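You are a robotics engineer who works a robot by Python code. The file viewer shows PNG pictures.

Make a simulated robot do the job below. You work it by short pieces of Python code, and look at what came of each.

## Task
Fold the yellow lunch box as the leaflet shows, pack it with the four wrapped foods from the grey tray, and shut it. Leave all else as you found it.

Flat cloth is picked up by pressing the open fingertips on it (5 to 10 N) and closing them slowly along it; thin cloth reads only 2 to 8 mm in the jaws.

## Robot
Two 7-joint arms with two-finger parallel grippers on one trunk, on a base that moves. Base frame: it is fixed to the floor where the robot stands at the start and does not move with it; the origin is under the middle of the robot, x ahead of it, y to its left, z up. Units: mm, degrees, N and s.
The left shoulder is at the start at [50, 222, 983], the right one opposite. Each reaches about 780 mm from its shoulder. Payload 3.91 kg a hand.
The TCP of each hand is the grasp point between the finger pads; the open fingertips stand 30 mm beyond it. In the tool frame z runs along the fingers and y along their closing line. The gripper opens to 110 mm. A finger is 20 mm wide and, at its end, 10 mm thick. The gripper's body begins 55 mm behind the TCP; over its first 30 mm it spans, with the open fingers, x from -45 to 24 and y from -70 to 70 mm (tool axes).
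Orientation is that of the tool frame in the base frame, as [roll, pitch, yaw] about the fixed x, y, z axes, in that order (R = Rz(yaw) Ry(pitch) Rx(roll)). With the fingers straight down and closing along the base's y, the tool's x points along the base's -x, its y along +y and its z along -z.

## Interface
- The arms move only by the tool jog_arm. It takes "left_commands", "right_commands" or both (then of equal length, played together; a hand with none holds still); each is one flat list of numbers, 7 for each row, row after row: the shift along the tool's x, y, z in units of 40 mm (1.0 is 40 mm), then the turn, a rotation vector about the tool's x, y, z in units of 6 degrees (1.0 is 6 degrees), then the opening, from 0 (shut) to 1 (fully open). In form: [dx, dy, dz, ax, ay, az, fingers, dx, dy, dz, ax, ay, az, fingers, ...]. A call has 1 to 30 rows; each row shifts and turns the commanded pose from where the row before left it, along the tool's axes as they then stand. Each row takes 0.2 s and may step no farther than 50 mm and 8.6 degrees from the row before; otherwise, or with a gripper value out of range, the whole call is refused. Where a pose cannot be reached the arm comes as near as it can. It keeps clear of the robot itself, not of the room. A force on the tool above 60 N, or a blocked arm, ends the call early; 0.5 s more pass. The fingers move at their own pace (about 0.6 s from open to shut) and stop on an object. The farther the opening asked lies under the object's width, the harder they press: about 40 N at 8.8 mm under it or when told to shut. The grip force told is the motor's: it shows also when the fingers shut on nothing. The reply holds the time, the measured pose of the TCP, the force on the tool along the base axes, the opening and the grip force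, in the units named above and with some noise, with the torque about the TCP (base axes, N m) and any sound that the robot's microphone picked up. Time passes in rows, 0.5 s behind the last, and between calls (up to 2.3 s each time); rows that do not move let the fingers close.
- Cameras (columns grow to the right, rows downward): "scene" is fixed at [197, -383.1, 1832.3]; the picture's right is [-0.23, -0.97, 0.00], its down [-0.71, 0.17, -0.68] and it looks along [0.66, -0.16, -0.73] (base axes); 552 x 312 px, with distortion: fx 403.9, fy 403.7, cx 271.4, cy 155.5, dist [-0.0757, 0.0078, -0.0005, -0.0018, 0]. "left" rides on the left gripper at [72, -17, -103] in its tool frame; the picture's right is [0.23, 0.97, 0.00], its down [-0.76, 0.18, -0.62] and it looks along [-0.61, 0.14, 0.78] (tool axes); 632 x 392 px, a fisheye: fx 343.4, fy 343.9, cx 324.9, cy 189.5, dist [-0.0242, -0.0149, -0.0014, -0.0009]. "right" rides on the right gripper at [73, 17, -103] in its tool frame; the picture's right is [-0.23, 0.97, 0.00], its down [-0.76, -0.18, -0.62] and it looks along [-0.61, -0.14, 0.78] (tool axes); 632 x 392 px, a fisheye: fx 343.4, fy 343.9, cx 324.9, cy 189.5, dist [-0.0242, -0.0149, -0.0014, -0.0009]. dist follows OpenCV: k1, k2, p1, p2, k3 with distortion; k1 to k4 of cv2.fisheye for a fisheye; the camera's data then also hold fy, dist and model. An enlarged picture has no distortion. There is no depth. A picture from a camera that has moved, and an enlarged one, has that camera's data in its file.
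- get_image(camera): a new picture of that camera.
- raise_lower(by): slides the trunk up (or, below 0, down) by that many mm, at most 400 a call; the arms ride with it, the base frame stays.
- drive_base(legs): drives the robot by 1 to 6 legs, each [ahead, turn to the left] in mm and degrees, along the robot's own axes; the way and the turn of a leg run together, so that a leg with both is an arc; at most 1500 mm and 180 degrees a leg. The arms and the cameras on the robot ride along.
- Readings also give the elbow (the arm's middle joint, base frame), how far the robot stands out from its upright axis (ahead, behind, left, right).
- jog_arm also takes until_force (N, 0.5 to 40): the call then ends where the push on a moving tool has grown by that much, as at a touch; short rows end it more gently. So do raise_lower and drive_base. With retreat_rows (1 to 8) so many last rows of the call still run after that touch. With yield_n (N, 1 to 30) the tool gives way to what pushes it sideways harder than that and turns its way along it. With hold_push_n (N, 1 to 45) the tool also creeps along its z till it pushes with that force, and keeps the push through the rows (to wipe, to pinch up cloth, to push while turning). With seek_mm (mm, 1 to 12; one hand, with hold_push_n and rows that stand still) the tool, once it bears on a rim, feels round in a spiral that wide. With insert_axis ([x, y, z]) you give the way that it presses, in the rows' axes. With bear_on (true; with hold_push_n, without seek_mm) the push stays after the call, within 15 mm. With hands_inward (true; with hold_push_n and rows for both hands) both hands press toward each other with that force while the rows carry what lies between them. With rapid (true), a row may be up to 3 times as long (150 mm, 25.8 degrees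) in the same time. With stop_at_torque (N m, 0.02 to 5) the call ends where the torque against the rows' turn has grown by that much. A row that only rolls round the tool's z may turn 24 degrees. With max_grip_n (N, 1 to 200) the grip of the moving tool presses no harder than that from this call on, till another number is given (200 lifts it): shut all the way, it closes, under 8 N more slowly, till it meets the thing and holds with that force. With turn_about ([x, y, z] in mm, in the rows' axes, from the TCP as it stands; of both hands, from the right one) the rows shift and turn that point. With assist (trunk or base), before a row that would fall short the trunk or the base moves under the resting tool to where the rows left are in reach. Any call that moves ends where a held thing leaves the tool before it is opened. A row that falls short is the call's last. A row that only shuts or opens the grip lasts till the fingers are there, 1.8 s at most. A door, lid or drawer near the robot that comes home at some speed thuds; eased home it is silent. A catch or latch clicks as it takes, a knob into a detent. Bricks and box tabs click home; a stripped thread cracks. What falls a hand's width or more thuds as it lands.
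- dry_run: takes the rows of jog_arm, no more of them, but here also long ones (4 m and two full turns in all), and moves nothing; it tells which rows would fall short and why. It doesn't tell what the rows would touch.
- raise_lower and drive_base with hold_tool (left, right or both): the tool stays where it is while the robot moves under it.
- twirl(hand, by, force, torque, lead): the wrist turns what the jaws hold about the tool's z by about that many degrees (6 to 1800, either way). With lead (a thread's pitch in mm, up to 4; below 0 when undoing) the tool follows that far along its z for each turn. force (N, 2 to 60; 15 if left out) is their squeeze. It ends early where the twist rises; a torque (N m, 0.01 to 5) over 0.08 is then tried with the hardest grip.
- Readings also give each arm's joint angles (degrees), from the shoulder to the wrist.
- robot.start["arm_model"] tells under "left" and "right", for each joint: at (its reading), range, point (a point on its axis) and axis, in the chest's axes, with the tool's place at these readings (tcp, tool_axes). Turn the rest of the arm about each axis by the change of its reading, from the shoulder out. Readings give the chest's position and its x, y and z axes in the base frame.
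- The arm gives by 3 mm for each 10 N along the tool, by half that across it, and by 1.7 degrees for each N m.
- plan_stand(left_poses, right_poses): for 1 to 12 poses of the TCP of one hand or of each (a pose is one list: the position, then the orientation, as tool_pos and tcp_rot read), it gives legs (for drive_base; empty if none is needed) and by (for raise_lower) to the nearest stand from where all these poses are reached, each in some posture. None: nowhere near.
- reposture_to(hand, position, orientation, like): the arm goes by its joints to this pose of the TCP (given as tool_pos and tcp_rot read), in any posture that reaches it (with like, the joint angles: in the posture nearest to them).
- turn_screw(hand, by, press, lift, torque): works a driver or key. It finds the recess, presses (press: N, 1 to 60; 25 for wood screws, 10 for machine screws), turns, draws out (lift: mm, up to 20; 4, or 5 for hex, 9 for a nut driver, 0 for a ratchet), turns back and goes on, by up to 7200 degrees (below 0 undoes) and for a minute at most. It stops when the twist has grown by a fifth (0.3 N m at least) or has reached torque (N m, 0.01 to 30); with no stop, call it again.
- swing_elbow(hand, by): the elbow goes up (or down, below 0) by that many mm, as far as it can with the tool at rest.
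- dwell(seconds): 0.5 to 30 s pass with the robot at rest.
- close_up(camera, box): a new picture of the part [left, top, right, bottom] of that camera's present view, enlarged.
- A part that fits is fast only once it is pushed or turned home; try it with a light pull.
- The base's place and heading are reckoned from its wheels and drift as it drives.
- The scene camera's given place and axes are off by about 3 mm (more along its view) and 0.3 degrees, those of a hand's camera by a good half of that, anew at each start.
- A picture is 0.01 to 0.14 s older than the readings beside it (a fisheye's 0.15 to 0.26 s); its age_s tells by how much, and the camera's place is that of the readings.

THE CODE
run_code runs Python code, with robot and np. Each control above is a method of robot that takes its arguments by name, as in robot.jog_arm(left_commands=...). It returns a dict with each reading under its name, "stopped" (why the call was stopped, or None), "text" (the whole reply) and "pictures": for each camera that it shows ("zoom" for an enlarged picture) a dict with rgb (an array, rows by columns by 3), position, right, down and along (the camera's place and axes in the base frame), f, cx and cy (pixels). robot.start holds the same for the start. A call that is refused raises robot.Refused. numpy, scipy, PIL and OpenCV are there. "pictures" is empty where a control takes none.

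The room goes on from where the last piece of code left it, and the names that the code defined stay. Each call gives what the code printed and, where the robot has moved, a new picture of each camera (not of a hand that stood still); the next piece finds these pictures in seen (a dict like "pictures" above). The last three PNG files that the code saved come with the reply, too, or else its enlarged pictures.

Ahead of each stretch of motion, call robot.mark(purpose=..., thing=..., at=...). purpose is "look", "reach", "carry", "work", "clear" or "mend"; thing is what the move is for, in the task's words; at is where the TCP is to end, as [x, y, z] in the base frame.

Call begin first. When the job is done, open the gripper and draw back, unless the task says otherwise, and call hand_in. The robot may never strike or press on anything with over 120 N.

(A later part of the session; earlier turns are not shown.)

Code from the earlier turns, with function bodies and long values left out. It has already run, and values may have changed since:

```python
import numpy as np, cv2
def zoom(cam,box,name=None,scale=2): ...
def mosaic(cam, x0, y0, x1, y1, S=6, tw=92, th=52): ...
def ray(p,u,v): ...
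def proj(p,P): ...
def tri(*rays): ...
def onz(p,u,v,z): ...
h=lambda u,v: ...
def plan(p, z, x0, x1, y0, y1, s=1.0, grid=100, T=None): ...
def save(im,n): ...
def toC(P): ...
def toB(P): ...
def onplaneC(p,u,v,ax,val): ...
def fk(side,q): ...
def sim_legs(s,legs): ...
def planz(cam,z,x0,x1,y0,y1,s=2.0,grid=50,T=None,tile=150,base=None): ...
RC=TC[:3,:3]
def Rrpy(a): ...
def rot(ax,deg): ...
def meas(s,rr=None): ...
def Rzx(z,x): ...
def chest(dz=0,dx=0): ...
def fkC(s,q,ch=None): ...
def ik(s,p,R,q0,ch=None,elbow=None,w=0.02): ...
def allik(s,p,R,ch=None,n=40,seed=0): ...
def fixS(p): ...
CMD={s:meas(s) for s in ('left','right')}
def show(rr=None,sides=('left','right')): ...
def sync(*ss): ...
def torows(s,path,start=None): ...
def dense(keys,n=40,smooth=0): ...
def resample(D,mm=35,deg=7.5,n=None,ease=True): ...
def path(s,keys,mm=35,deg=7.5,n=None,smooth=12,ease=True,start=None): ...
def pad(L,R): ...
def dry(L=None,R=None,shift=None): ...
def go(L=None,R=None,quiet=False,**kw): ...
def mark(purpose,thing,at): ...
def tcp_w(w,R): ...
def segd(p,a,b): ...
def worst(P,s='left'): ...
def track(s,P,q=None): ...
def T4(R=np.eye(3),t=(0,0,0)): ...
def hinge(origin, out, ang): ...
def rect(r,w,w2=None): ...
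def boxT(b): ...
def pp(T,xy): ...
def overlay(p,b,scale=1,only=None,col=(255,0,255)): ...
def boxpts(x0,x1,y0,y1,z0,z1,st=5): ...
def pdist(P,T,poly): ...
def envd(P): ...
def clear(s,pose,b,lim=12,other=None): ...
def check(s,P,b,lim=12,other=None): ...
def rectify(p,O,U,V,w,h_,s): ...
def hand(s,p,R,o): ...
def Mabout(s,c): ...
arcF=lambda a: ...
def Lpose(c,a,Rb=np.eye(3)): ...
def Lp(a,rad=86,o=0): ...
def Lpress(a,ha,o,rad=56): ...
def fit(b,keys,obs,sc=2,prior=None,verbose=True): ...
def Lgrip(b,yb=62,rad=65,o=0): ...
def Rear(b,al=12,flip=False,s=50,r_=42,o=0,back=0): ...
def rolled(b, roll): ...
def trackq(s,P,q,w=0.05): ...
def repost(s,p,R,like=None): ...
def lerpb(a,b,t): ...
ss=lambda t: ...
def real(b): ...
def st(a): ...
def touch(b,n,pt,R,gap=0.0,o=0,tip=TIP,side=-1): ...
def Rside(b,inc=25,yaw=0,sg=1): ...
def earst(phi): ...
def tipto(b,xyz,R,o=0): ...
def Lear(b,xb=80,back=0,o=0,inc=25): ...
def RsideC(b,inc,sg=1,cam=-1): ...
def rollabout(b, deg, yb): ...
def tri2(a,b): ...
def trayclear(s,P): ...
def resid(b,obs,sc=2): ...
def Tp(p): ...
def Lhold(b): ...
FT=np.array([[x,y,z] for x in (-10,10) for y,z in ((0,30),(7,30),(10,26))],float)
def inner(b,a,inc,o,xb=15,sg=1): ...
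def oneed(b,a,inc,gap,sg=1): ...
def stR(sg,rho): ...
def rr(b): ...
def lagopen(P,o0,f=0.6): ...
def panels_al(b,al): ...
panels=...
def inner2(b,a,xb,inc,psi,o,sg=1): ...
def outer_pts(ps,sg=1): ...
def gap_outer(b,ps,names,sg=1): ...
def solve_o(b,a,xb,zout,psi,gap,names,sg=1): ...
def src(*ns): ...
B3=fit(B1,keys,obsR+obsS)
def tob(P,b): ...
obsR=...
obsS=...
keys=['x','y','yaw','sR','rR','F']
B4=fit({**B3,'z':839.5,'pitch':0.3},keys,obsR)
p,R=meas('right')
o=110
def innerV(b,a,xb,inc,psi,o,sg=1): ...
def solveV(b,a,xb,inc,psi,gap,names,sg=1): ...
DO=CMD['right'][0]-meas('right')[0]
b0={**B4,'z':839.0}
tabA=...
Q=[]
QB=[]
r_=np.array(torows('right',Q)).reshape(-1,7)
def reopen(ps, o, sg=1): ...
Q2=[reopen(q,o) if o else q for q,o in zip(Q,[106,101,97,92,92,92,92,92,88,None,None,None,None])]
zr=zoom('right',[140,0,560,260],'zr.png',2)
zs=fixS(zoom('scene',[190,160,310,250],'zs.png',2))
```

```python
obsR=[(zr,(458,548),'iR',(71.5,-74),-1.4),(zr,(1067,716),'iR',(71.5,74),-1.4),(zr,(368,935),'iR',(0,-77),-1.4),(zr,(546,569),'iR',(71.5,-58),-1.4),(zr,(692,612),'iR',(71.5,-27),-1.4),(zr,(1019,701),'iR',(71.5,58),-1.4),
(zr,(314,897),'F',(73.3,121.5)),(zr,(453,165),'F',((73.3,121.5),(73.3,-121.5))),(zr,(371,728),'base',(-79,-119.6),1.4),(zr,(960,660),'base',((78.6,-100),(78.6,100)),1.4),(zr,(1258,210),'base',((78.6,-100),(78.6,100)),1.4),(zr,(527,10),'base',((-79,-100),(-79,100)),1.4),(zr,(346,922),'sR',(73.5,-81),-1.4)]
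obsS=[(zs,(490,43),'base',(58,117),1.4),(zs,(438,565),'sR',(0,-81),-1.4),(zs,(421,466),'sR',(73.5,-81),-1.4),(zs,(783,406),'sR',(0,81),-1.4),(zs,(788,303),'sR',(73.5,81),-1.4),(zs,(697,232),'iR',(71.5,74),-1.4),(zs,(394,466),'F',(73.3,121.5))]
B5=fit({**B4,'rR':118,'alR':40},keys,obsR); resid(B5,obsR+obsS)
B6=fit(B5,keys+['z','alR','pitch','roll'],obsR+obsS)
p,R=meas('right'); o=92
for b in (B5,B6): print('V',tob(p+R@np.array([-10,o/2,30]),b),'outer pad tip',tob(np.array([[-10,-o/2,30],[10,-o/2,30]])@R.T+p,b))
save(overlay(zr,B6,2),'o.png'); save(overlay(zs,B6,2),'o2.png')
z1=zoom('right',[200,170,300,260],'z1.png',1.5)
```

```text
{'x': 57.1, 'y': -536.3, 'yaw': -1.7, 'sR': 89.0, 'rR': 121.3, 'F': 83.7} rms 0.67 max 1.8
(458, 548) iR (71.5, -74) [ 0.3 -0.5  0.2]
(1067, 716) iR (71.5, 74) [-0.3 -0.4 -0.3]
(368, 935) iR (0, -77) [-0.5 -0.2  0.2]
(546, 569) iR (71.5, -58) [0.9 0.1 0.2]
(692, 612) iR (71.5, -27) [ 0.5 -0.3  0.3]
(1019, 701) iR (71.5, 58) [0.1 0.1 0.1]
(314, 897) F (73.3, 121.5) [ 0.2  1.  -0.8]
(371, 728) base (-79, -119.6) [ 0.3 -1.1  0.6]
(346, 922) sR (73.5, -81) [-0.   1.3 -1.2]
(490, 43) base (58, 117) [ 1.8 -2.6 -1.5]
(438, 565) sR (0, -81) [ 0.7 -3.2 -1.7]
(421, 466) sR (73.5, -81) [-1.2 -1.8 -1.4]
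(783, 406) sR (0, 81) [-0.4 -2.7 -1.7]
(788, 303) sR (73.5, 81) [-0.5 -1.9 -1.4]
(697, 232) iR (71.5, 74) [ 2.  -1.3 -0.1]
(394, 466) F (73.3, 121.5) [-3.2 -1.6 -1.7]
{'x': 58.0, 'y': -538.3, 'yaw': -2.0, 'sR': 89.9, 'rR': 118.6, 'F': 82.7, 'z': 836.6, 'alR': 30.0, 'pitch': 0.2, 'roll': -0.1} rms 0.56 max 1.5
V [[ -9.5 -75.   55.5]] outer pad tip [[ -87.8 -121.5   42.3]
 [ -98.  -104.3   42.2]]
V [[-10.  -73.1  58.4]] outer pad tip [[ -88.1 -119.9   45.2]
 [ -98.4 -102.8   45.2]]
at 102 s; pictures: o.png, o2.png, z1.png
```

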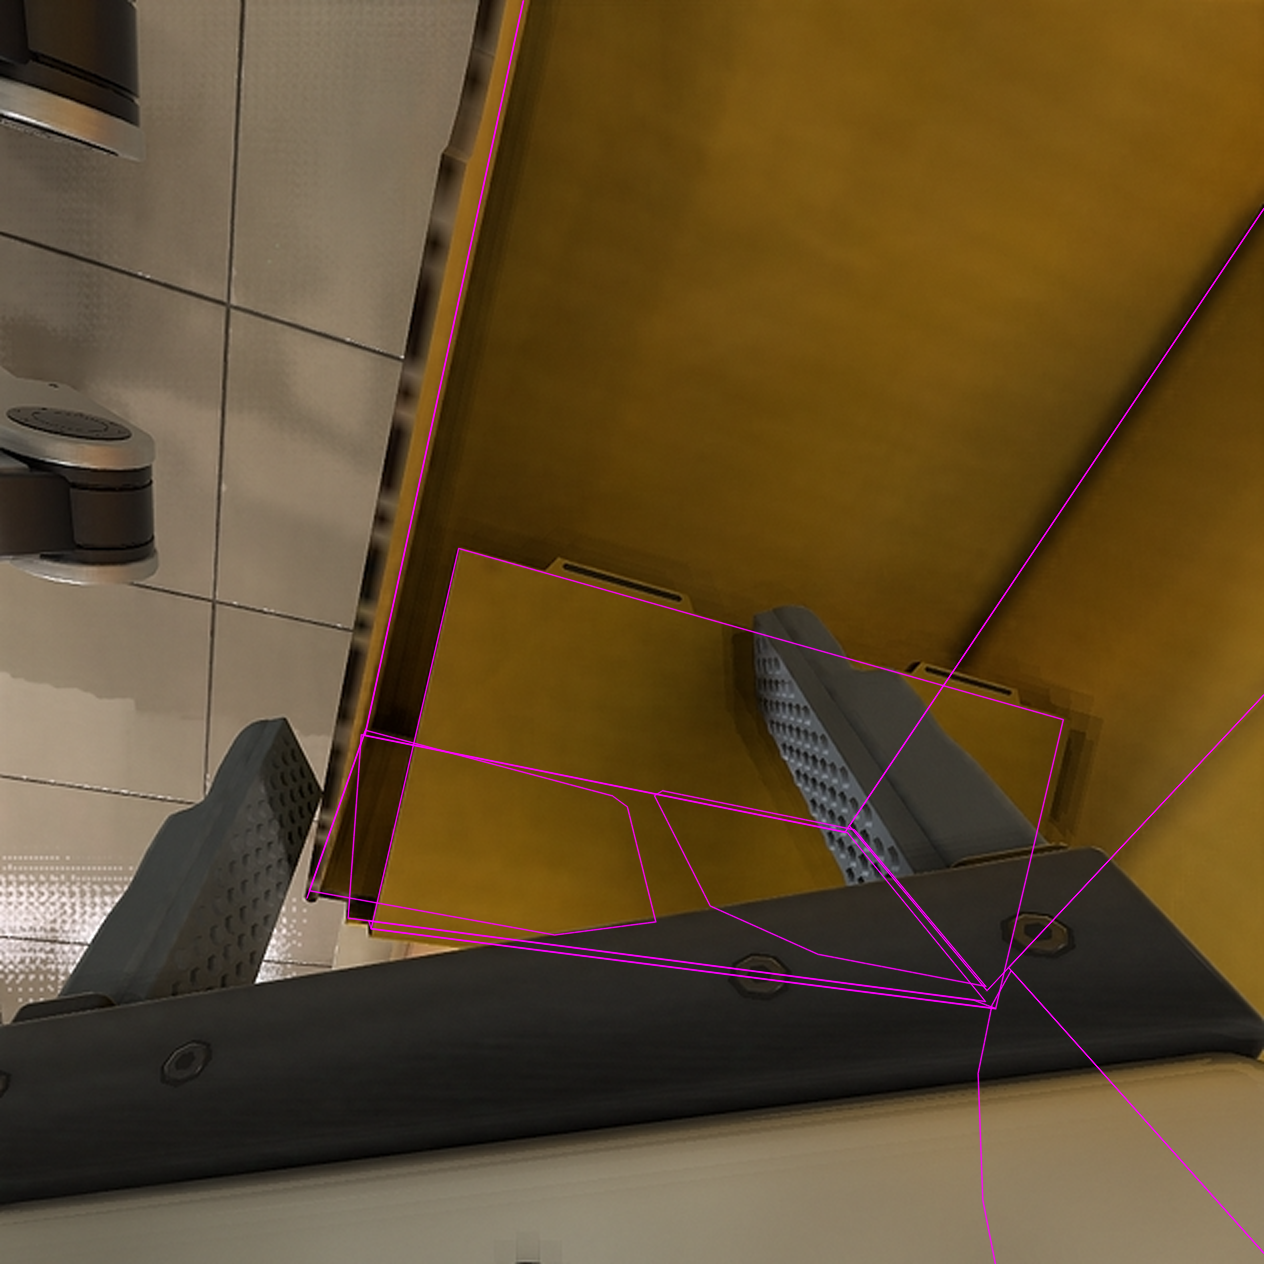

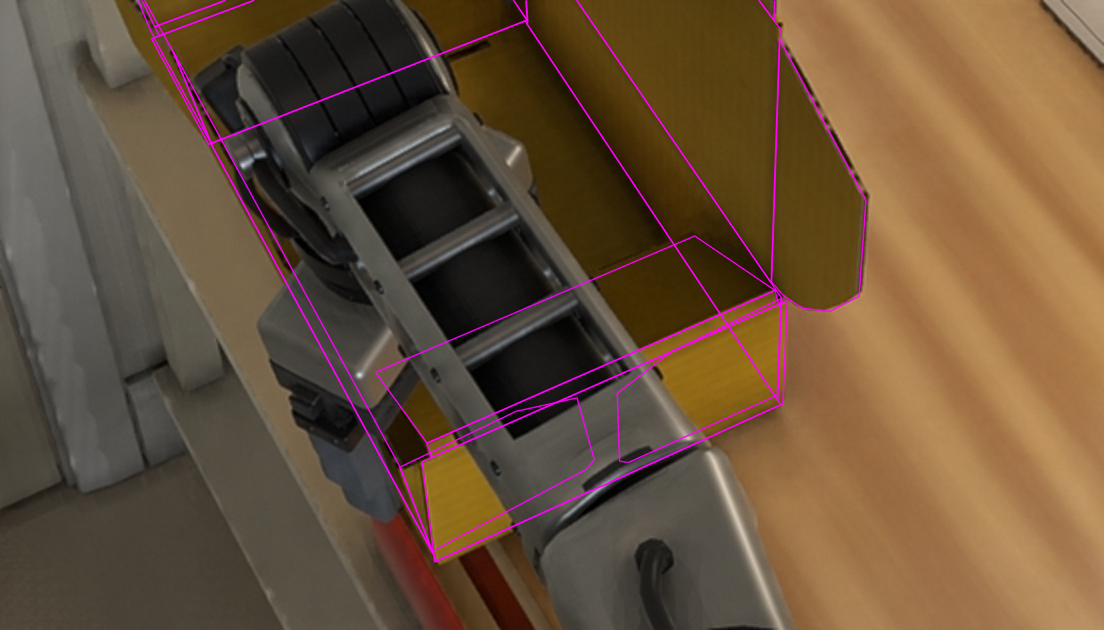

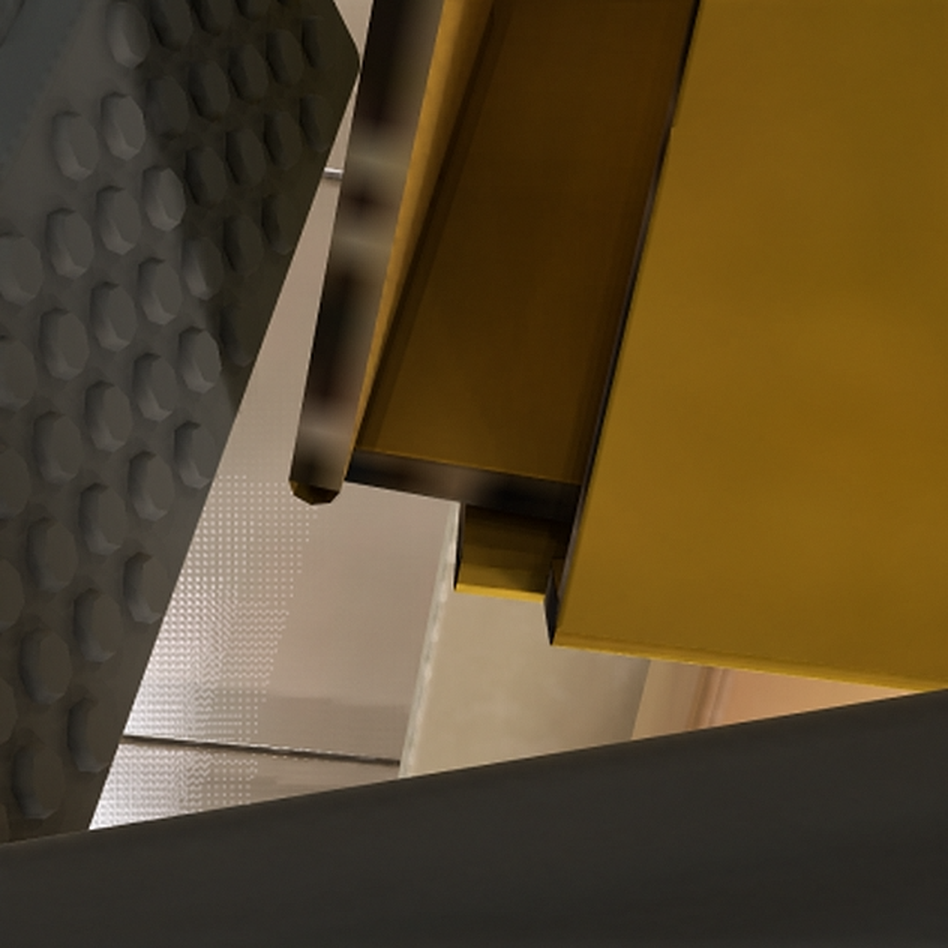

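```python
DO=CMD['right'][0]-meas('right')[0]; print(DO)
b0={**B5,'z':838.5,'x':57.5,'y':-536.8,'yaw':-1.6}
tabA=[
(90,90,121,35,51,-9.5,84,59,0),
(90,90,130,45,51,-10,86,59,0),
(90,90,139,56,51,-13,88,59,0),
(90,90,148,68,51,-17,89,59,0),
(90,90,156,78,51,-21,89,59,0),
(90,90,163,86,51,-25,89,59,0)]
Q=[];QB=[]
for F,s_,rho,al,a,xb,inc,psi,gap in tabA:
    b={**b0,'F':F,'sR':s_,'rR':rho,'alR':al}; ps=solveV(b,a,xb,inc,psi,gap,['F','sR']); Q.append((ps[0]+DO,ps[1],ps[2])); QB.append(b)
    print(rho,np.round(ps[0],1),ps[2],'V',tob(ps[0]+ps[1]@np.array([-10,ps[2]/2,30]),b)[0],'outer',tob(ps[0]+np.array([[-10,-ps[2]/2,30],[10,-ps[2]/2,30]])@ps[1].T,b).round(0).tolist())
Q[0]=reopen(Q[0],86.5); Q[1]=reopen(Q[1],83)
mark('work','lunch box right side wall',Q[-1][0]); go(R=Q)
zr=zoom('right',[140,0,560,260],'zr.png',2); zs=fixS(zoom('scene',[190,160,310,250],'zs.png',2)); z1=zoom('right',[220,150,340,260],'z1.png',1.5)
```

```text
[ 0.7 -1.1 -0.9]
121 [   2.3 -625.9  918. ] 84.0 V [ -9.5 -76.   53.8] outer [[-81.0, -119.0, 45.0], [-91.0, -102.0, 45.0]]
130 [   2.9 -628.7  912.2] 83.0 V [-10.  -79.6  46.4] outer [[-81.0, -122.0, 41.0], [-91.0, -105.0, 41.0]]
139 [   1.9 -632.1  907. ] 80.0 V [-13.  -84.3  39.6] outer [[-82.0, -125.0, 37.0], [-92.0, -108.0, 37.0]]
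148 [   0.9 -635.8  901.6] 73.5 V [-17.  -90.   33.4] outer [[-80.0, -128.0, 32.0], [-90.0, -111.0, 32.0]]
156 [  -0.4 -640.   897.1] 67.0 V [-21.  -95.8  28.8] outer [[-78.0, -130.0, 28.0], [-89.0, -113.0, 28.0]]
163 [  -2.  -644.   893.9] 61.0 V [ -25.  -101.5   25.6] outer [[-77.0, -133.0, 25.0], [-88.0, -116.0, 25.0]]
t 103.4 stopped None
L p [ 140.8 -403.3  883.8] err [-1.3  0.8  2.7] [0.2 0.1 0.2] F [ 0.  -0.9  5.3] T [-0.11, 0.04, 0.03] open 2.3 39.7 
   q [65, 46, -65, 62, 137, -79, 93] elbow [-144. -193.  983.]
R p [  -1.9 -646.6  893.8] err [-0.6 -1.5  0.8] [ 0.2 -0.1 -0. ] F [0.2 2.5 1. ] T [0.08, -0.06, 0.11] open 60.6 1.2 
   q [94, 22, -91, 107, -87, 88, -33] elbow [ -42. -932. 1086.]
  > right joints allow a turn about the tool's z of: [200.0, -130.0]
at 103 s; pictures: scene, right, zr.png, zs.png, z1.png
```

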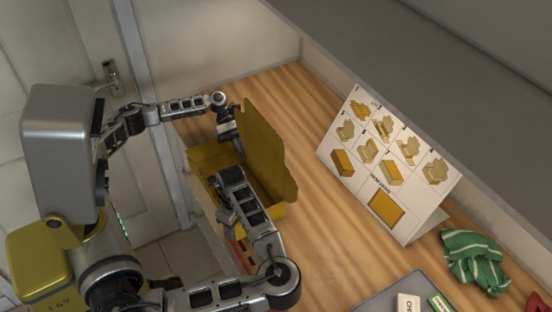

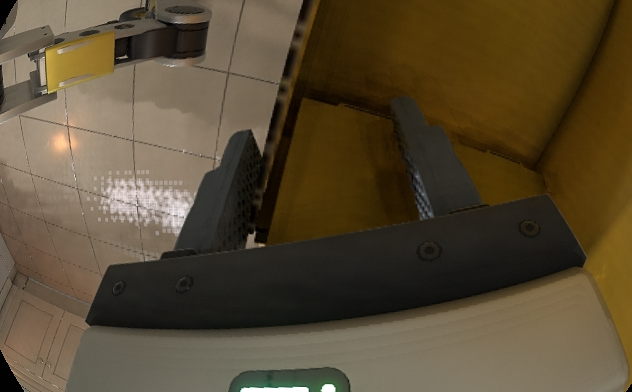

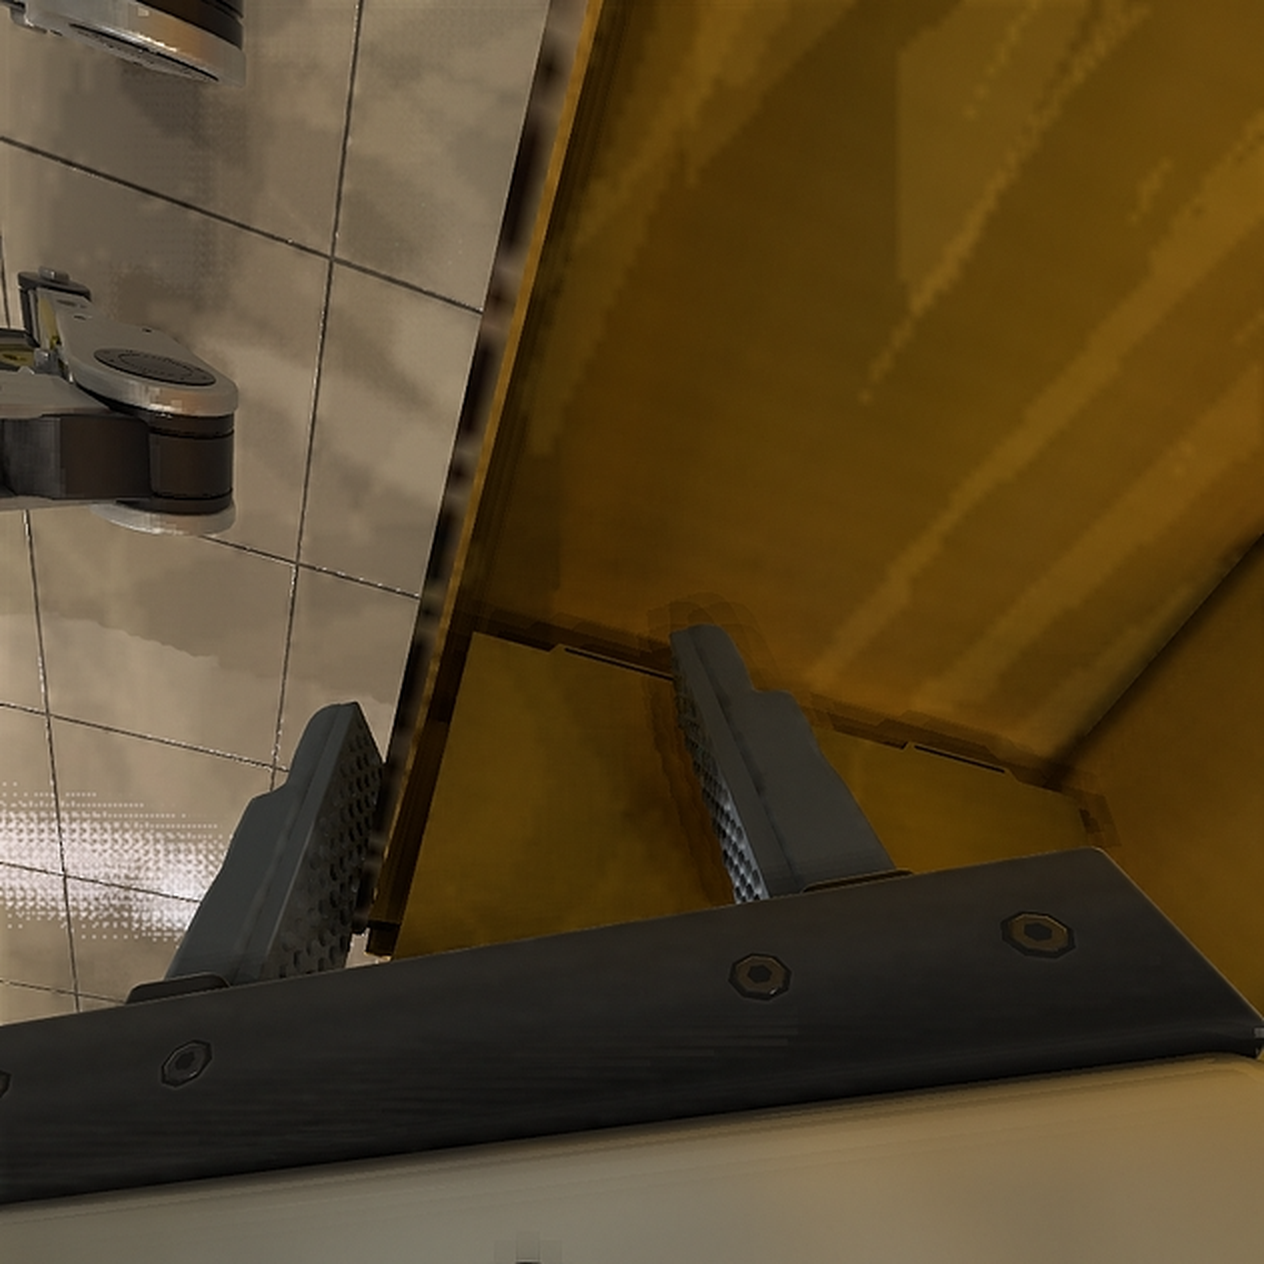

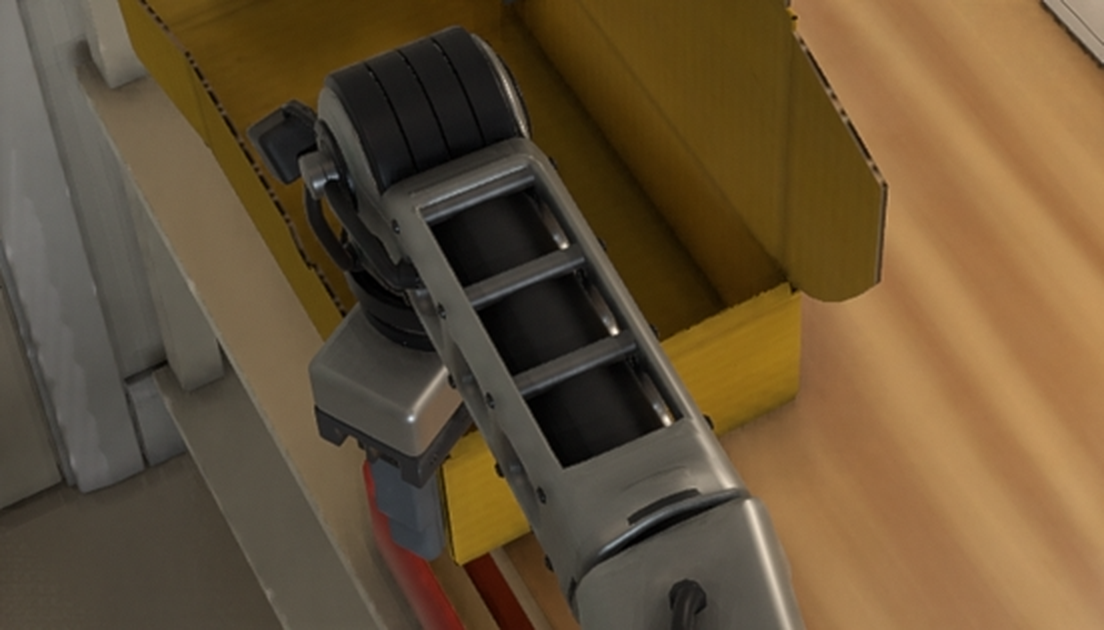

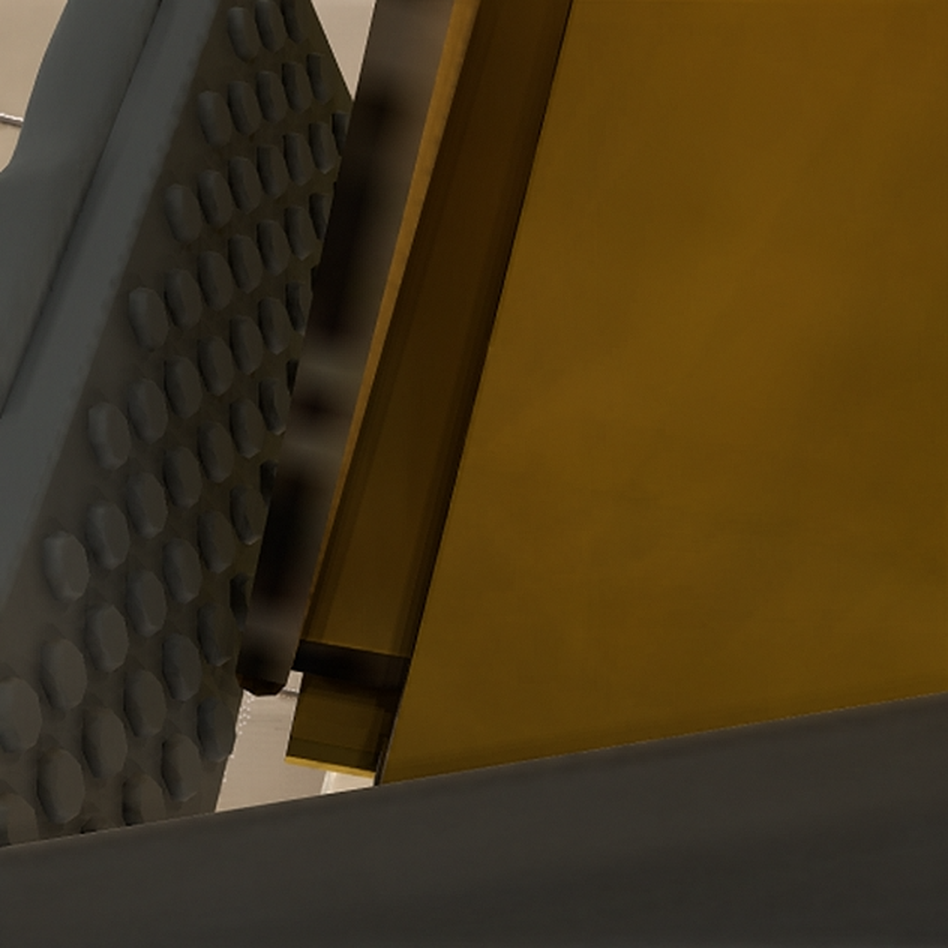

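```python
z1['sc']=1.5
obsR=[(zr,(473,632),'iR',(71.5,-74),-1.4),(zr,(1078,797),'iR',(71.5,74),-1.4),(zr,(550,651),'iR',(71.5,-58),-1.4),(zr,(905,749),'iR',(71.5,27),-1.4),(zr,(1017,780),'iR',(71.5,58),-1.4),(z1,(385,780),'iR',((0,-77),(71.5,-74)),-1.4),
(z1,(264,683),'F',(73.3,121.5)),(zr,(565,5),'F',((73.3,121.5),(73.3,-121.5))),(zr,(1062,765),'base',((78.6,-100),(78.6,100)),1.4),(zr,(1260,537),'base',((78.6,-100),(78.6,100)),1.4),(z1,(287,762),'sR',(73.5,-81),-1.4)]
obsS=[(zs,(457,566),'sR',(0,-81),-1.4),(zs,(445,464),'sR',(73.5,-81),-1.4),(zs,(797,396),'sR',(0,81),-1.4),(zs,(802,294),'sR',(73.5,81),-1.4),(zs,(187,53),'F',(73.3,-121.5))]
B7=fit({**B5,'rR':160,'alR':80,'z':838.5},keys,obsR); resid(B7,obsR+obsS)
B8=fit(B7,keys+['z','alR'],obsR+obsS)
p,R=meas('right'); o=60.6
for b in (B7,B8): print('V',tob(p+R@np.array([-10,o/2,30]),b),'outer pad tip',tob(np.array([[-10,-o/2,30],[10,-o/2,30]])@R.T+p,b))
save(overlay(zr,B8,2),'o.png'); save(overlay(zs,B8,2),'o2.png')
```

```text
{'x': 59.4, 'y': -542.2, 'yaw': -0.6, 'sR': 84.1, 'rR': 160.2, 'F': 86.6} rms 1.13 max 3.9
(473, 632) iR (71.5, -74) [-0.5 -1.2  0.5]
(1078, 797) iR (71.5, 74) [1.7 0.2 1.8]
(550, 651) iR (71.5, -58) [-0.  -0.7  0.3]
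(905, 749) iR (71.5, 27) [ 0.9 -0.3  0.8]
(1017, 780) iR (71.5, 58) [ 0.9 -0.2  0.9]
(264, 683) F (73.3, 121.5) [ 0.5 -0.3  0.4]
(287, 762) sR (73.5, -81) [-0.9  2.6 -2.9]
(457, 566) sR (0, -81) [ 2.2 -0.4  0.3]
(445, 464) sR (73.5, -81) [1.5 5.8 3.9]
(797, 396) sR (0, 81) [1.7 1.7 1.6]
(802, 294) sR (73.5, 81) [0.2 7.1 4.4]
(187, 53) F (73.3, -121.5) [ 0.9 -1.  -0.7]
{'x': 58.7, 'y': -542.1, 'yaw': -0.1, 'sR': 90.3, 'rR': 158.6, 'F': 87.2, 'z': 838.9, 'alR': 31.6} rms 0.79 max 1.5
V [[-28.8 -98.3  25.5]] outer pad tip [[ -81.3 -128.5   24.3]
 [ -91.3 -111.2   24.4]]
V [[-28.9 -98.1  25.1]] outer pad tip [[ -81.7 -127.9   23.9]
 [ -91.5 -110.5   24. ]]
at 103 s; pictures: o.png, o2.png
```

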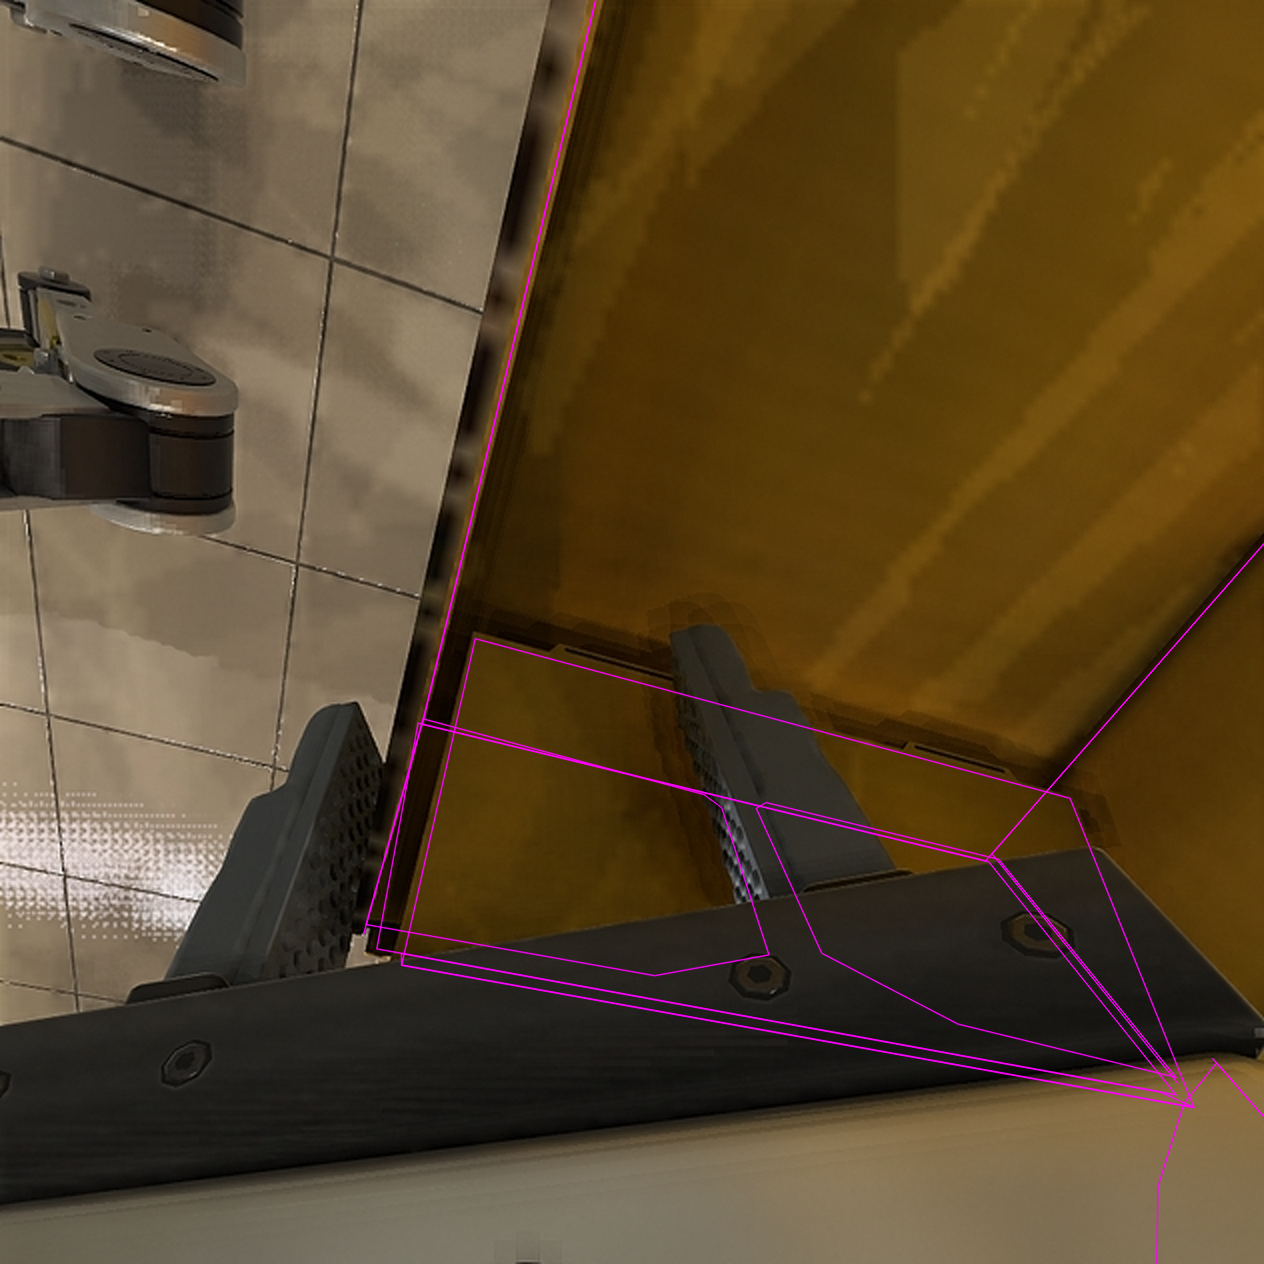

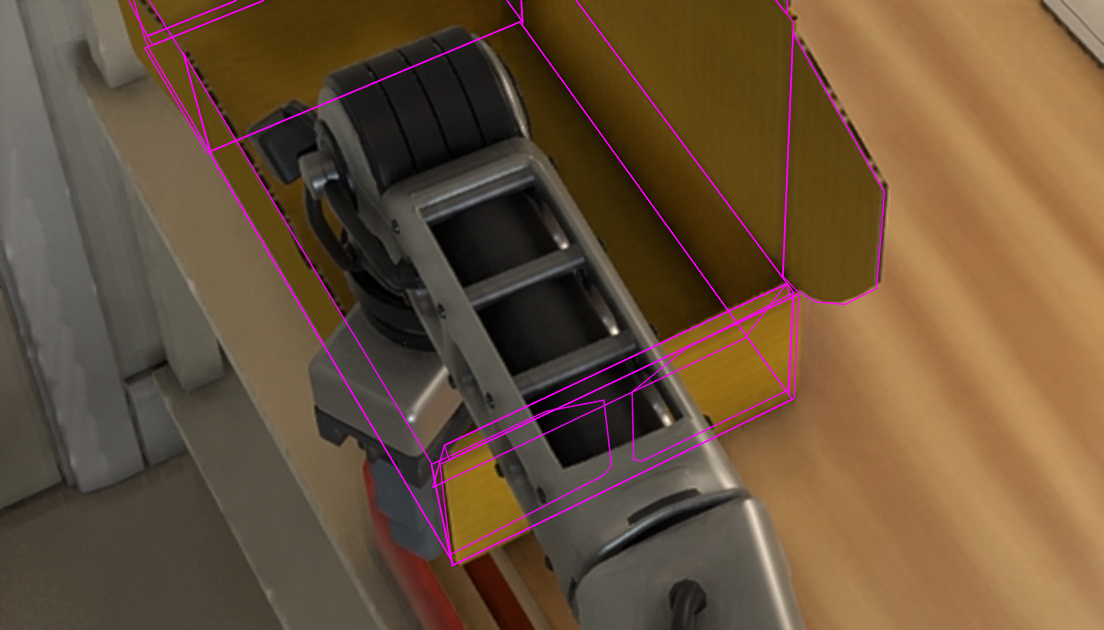

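```python
za=fixS(zoom('scene',[266,194,290,210],'za.png',2)); zb=fixS(zoom('scene',[230,218,254,234],'zb.png',2))
z2=zoom('right',[235,205,285,255],'z2.png',1.5)
```

```text
at 103 s; pictures: za.png, zb.png, z2.png
```

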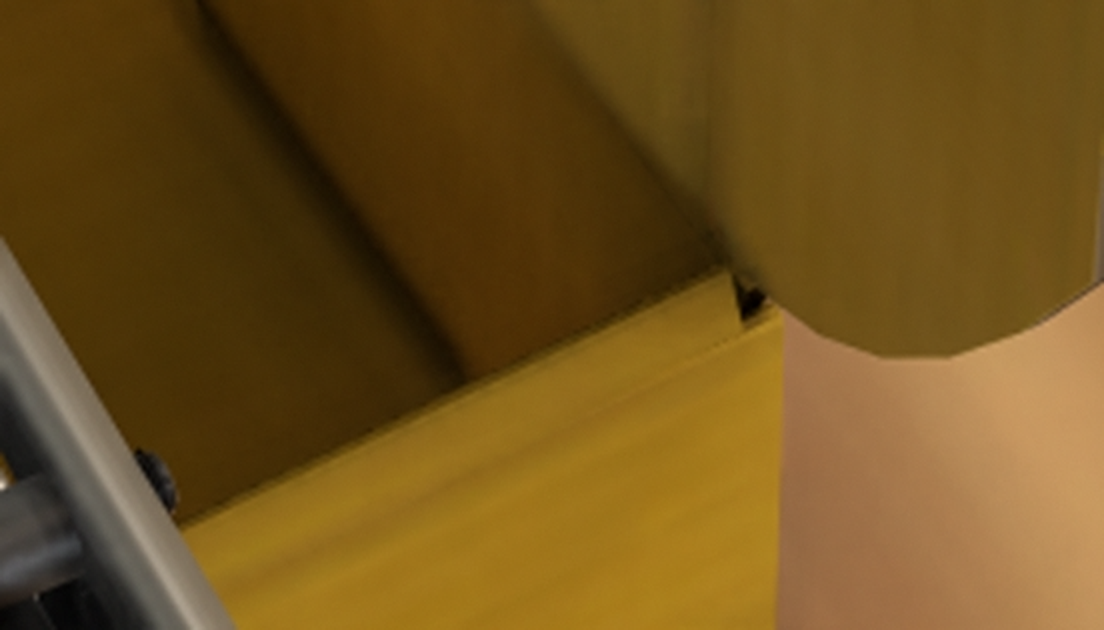

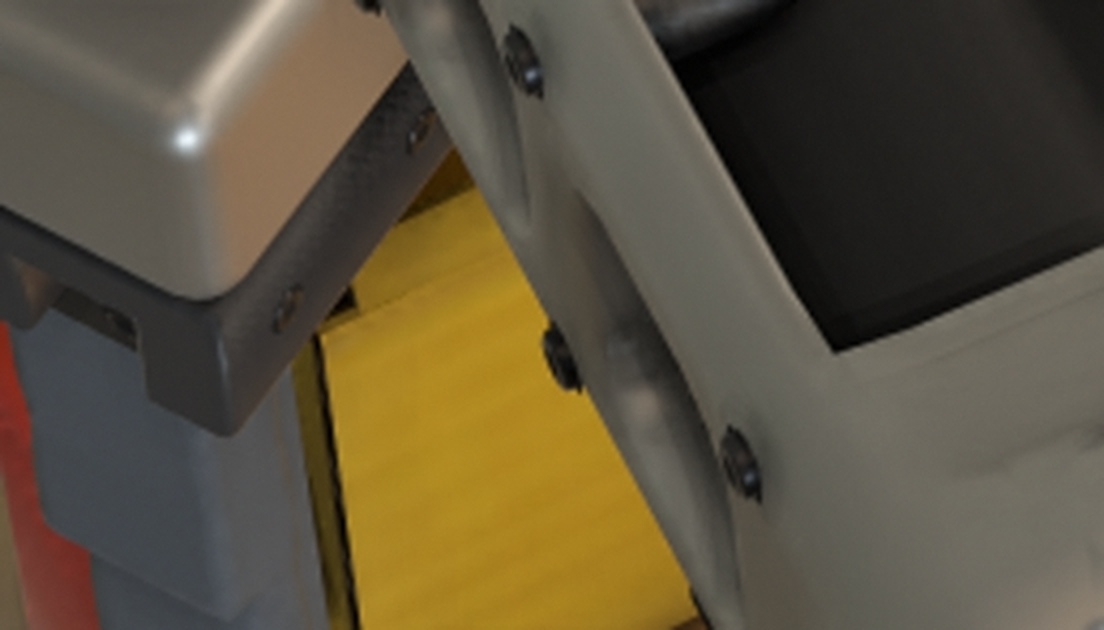

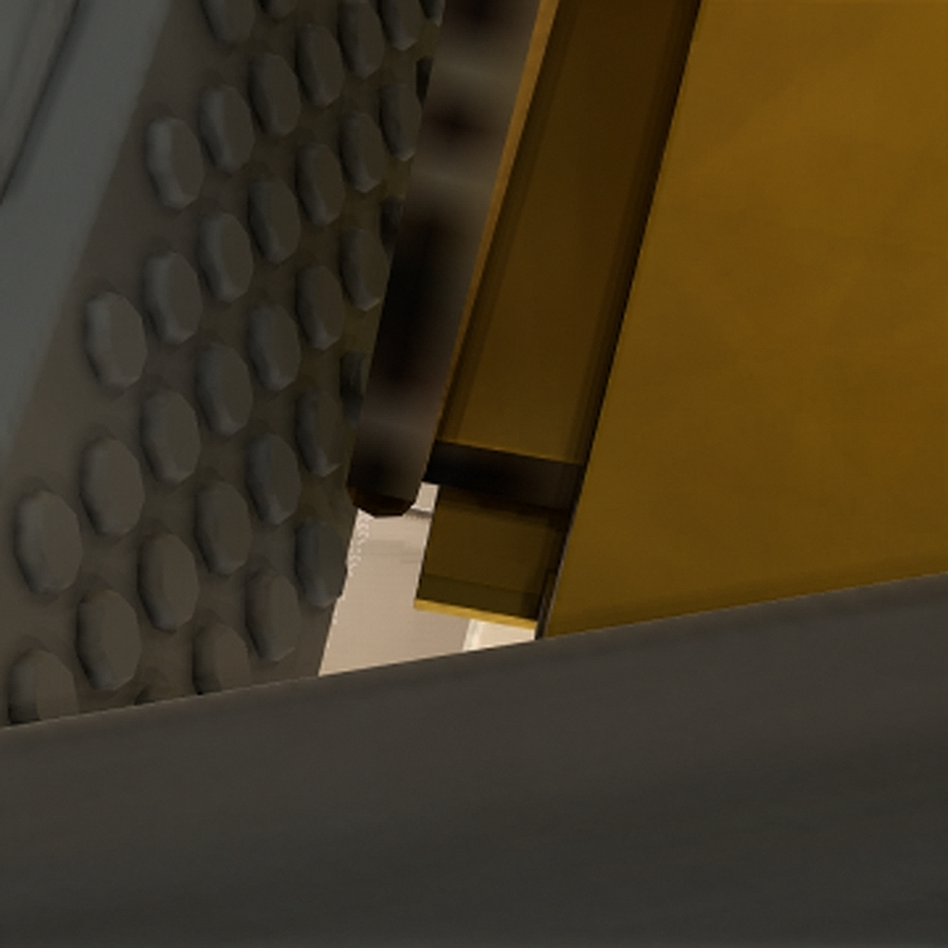

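```python
def onb(pic,u,v,b,axis,val,sc=2):
    o,d=ray(pic,(u+.5)/sc-.5,(v+.5)/sc-.5); o=tob(toC(o),b)[0]; d=(d@RC)@boxT(b)[:3,:3]
    return o+d*(val-o[axis])/d[axis]
for uv in [(742,322),(731,270),(783,315),(776,625),(744,335)]: print(uv,onb(za,*uv,B8,1,-124), onb(za,*uv,B8,0,77))
print(proj(za,toB(boxT(B8)[:3,3]+np.array([[77,-124,73],[77,-124,79.5],[77,-117.5,73],[83.5,-124,73]])))*2)
```

```text
(742, 322) [  77.7 -124.    75.8] [  77.  -125.    77.3]
(731, 270) [  76.1 -124.    85. ] [  77.  -122.7   82.9]
(783, 315) [  82.3 -124.    73.7] [  77.  -131.9   86.5]
(776, 625) [  83.3 -124.    22.1] [  77.  -133.4   38.2]
(744, 335) [  77.9 -124.    73.5] [  77.  -125.4   75.8]
[[732.5 338.7]
 [734.1 297.9]
 [696.9 290.9]
 [790.7 310.8]]
at 103 s; pictures: none, as the robot has not moved
```

```python
DO=CMD['right'][0]-meas('right')[0]; print(DO)
b0={**B8,'x':59.2,'y':-541.8,'yaw':-0.3,'sR':90,'F':88}
ps=innerV({**b0,'rR':158.6,'alR':28},57.5,-29,89,59,60.6); print(ps[0],meas('right')[0])
tabA=[(159,28,54),(160,29,46),(161,30,38),(162,31,30),(163,32,22),(165,34,14),(167,37,7),(170,42,2),(174,50,0)]
Q=[];QB=[]
for rho,al,psi in tabA:
    b={**b0,'rR':rho,'alR':al}; ps=solveV(b,56,-29,89 if psi>5 else 90,psi,0,['F','sR']); Q.append((ps[0]+DO*0.7,ps[1],ps[2])); QB.append(b)
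    print(rho,np.round(ps[0],1),ps[2],'V',tob(ps[0]+ps[1]@np.array([-10,ps[2]/2,30]),b)[0],'outer',tob(ps[0]+np.array([[-10,-ps[2]/2,30],[10,-ps[2]/2,30]])@ps[1].T,b).round(0).tolist())
check('right',[(q[0]-DO,q[1],q[2]) for q in Q],QB,6,other=(*CMD['left'],2.4)); dry(R=Q)
```

```text
[ 0.6  1.5 -0.8]
[  -1.6 -647.6  894.9] [  -1.9 -646.6  893.8]
159 [   0.4 -650.4  896.2] 57.5 V [-29.  -99.8  27.5] outer [[-76.0, -134.0, 26.0], [-87.0, -117.0, 26.0]]
160 [   2.8 -654.3  895.8] 55.0 V [ -29.  -100.6   27. ] outer [[-69.0, -139.0, 26.0], [-82.0, -124.0, 26.0]]
161 [   7.5 -655.3  895.4] 46.0 V [ -29.  -101.4   26.6] outer [[-57.0, -138.0, 26.0], [-73.0, -125.0, 26.0]]
162 [  11.4 -655.9  895.1] 38.5 V [ -29.  -102.2   26.2] outer [[-48.0, -136.0, 26.0], [-66.0, -126.0, 26.0]]
163 [  14.4 -656.2  894.8] 32.0 V [ -29.  -103.    25.9] outer [[-41.0, -133.0, 25.0], [-60.0, -125.0, 25.0]]
165 [  16.8 -657.2  894.1] 26.5 V [ -29.  -104.7   25.2] outer [[-35.0, -130.0, 25.0], [-55.0, -126.0, 25.0]]
167 [  18.6 -657.9  893.4] 21.5 V [ -29.  -106.3   24.4] outer [[-32.0, -128.0, 24.0], [-51.0, -125.0, 24.0]]
170 [  19.6 -658.7  892.6] 17.5 V [ -29.  -108.7   23.4] outer [[-30.0, -126.0, 23.0], [-50.0, -126.0, 23.0]]
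174 [  19.9 -660.3  891.3] 13.5 V [ -29.  -112.    22.1] outer [[-29.0, -125.0, 22.0], [-49.0, -125.0, 22.0]]
0 [   0. -651.  896.] f+/iR:1 f-/F:3 f-/eFR:3 f-/sR:2 f-/tR:6
1 [   3. -655.  896.] f+/iR:1 f-/F:4 f-/eFR:4 f-/sR:2 f-/tR:5
2 [   7. -656.  896.] f+/iR:1 f-/eFR:5 f-/sR:2 f-/tR:2 f-/iR:6
3 [  11. -656.  895.] f+/iR:1 f-/eFR:5 f-/sR:2 f-/tR:3
4 [  14. -657.  895.] f+/iR:1 f-/eFR:5 f-/sR:1 f-/tR:2
5 [  17. -658.  894.] f+/iR:1 f-/eFR:5 f-/sR:2 f-/tR:3
6 [  18. -658.  894.] f+/iR:1 f-/eFR:5 f-/sR:1 f-/tR:3
7 [  19. -659.  893.] f+/iR:1 f-/eFR:5 f-/sR:2 f-/tR:2
8 [  20. -661.  892.] f+/iR:1 f-/eFR:5 f-/sR:2 f-/tR:2
dry: every row is in reach
at 103 s; pictures: scene
```

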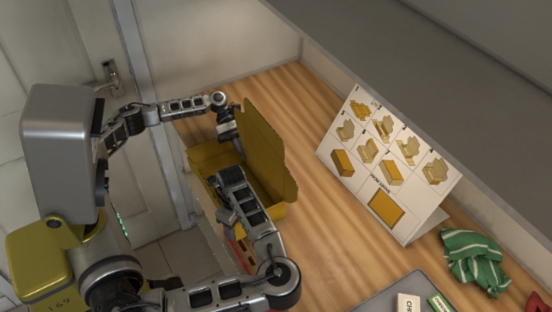

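```python
Q[0]=reopen(Q[0],57.0); Q[1]=reopen(Q[1],53.5)
P=lagopen(Q,60.6)
e=reopen(Q[-1],9.3); e=(e[0]+[0,0,-1.5],e[1],e[2])
P[-1]=(e[0],e[1],11); P+=[(e[0],e[1],0),(e[0],e[1],0)]
mark('work','lunch box right side wall',e[0]); go(R=P)
zr=zoom('right',[140,0,560,260],'zr.png',2); zs=fixS(zoom('scene',[190,160,310,250],'zs.png',2)); zl=zoom('left',[330,0,500,120],'zl.png',1.5)
```

```text
t 106.3 stopped None
L p [ 144.2 -395.7  883.6] err [2.1 8.3 2.5] [ 0.2 -0.3  2. ] F [ 9.4 11.7  2.6] T [-0.23, -0.1, 0.45] open 2.6 39.9 
   q [65, 47, -65, 62, 137, -79, 93] elbow [-145. -191.  982.]
R p [  17.  -667.4  890.9] err [-3.2 -6.   1.7] [0.  0.3 1.1] F [ -6.8 -14.3   7.4] T [0.2, 0.23, 0.57] open 10.2 38.4 
   q [92, 25, -90, 104, -87, 91, -100] elbow [ -49. -951. 1078.]
  > right joints allow a turn about the tool's z of: [270.0, -70.0]
at 107 s; pictures: scene, right, left, zr.png, zs.png, zl.png
```

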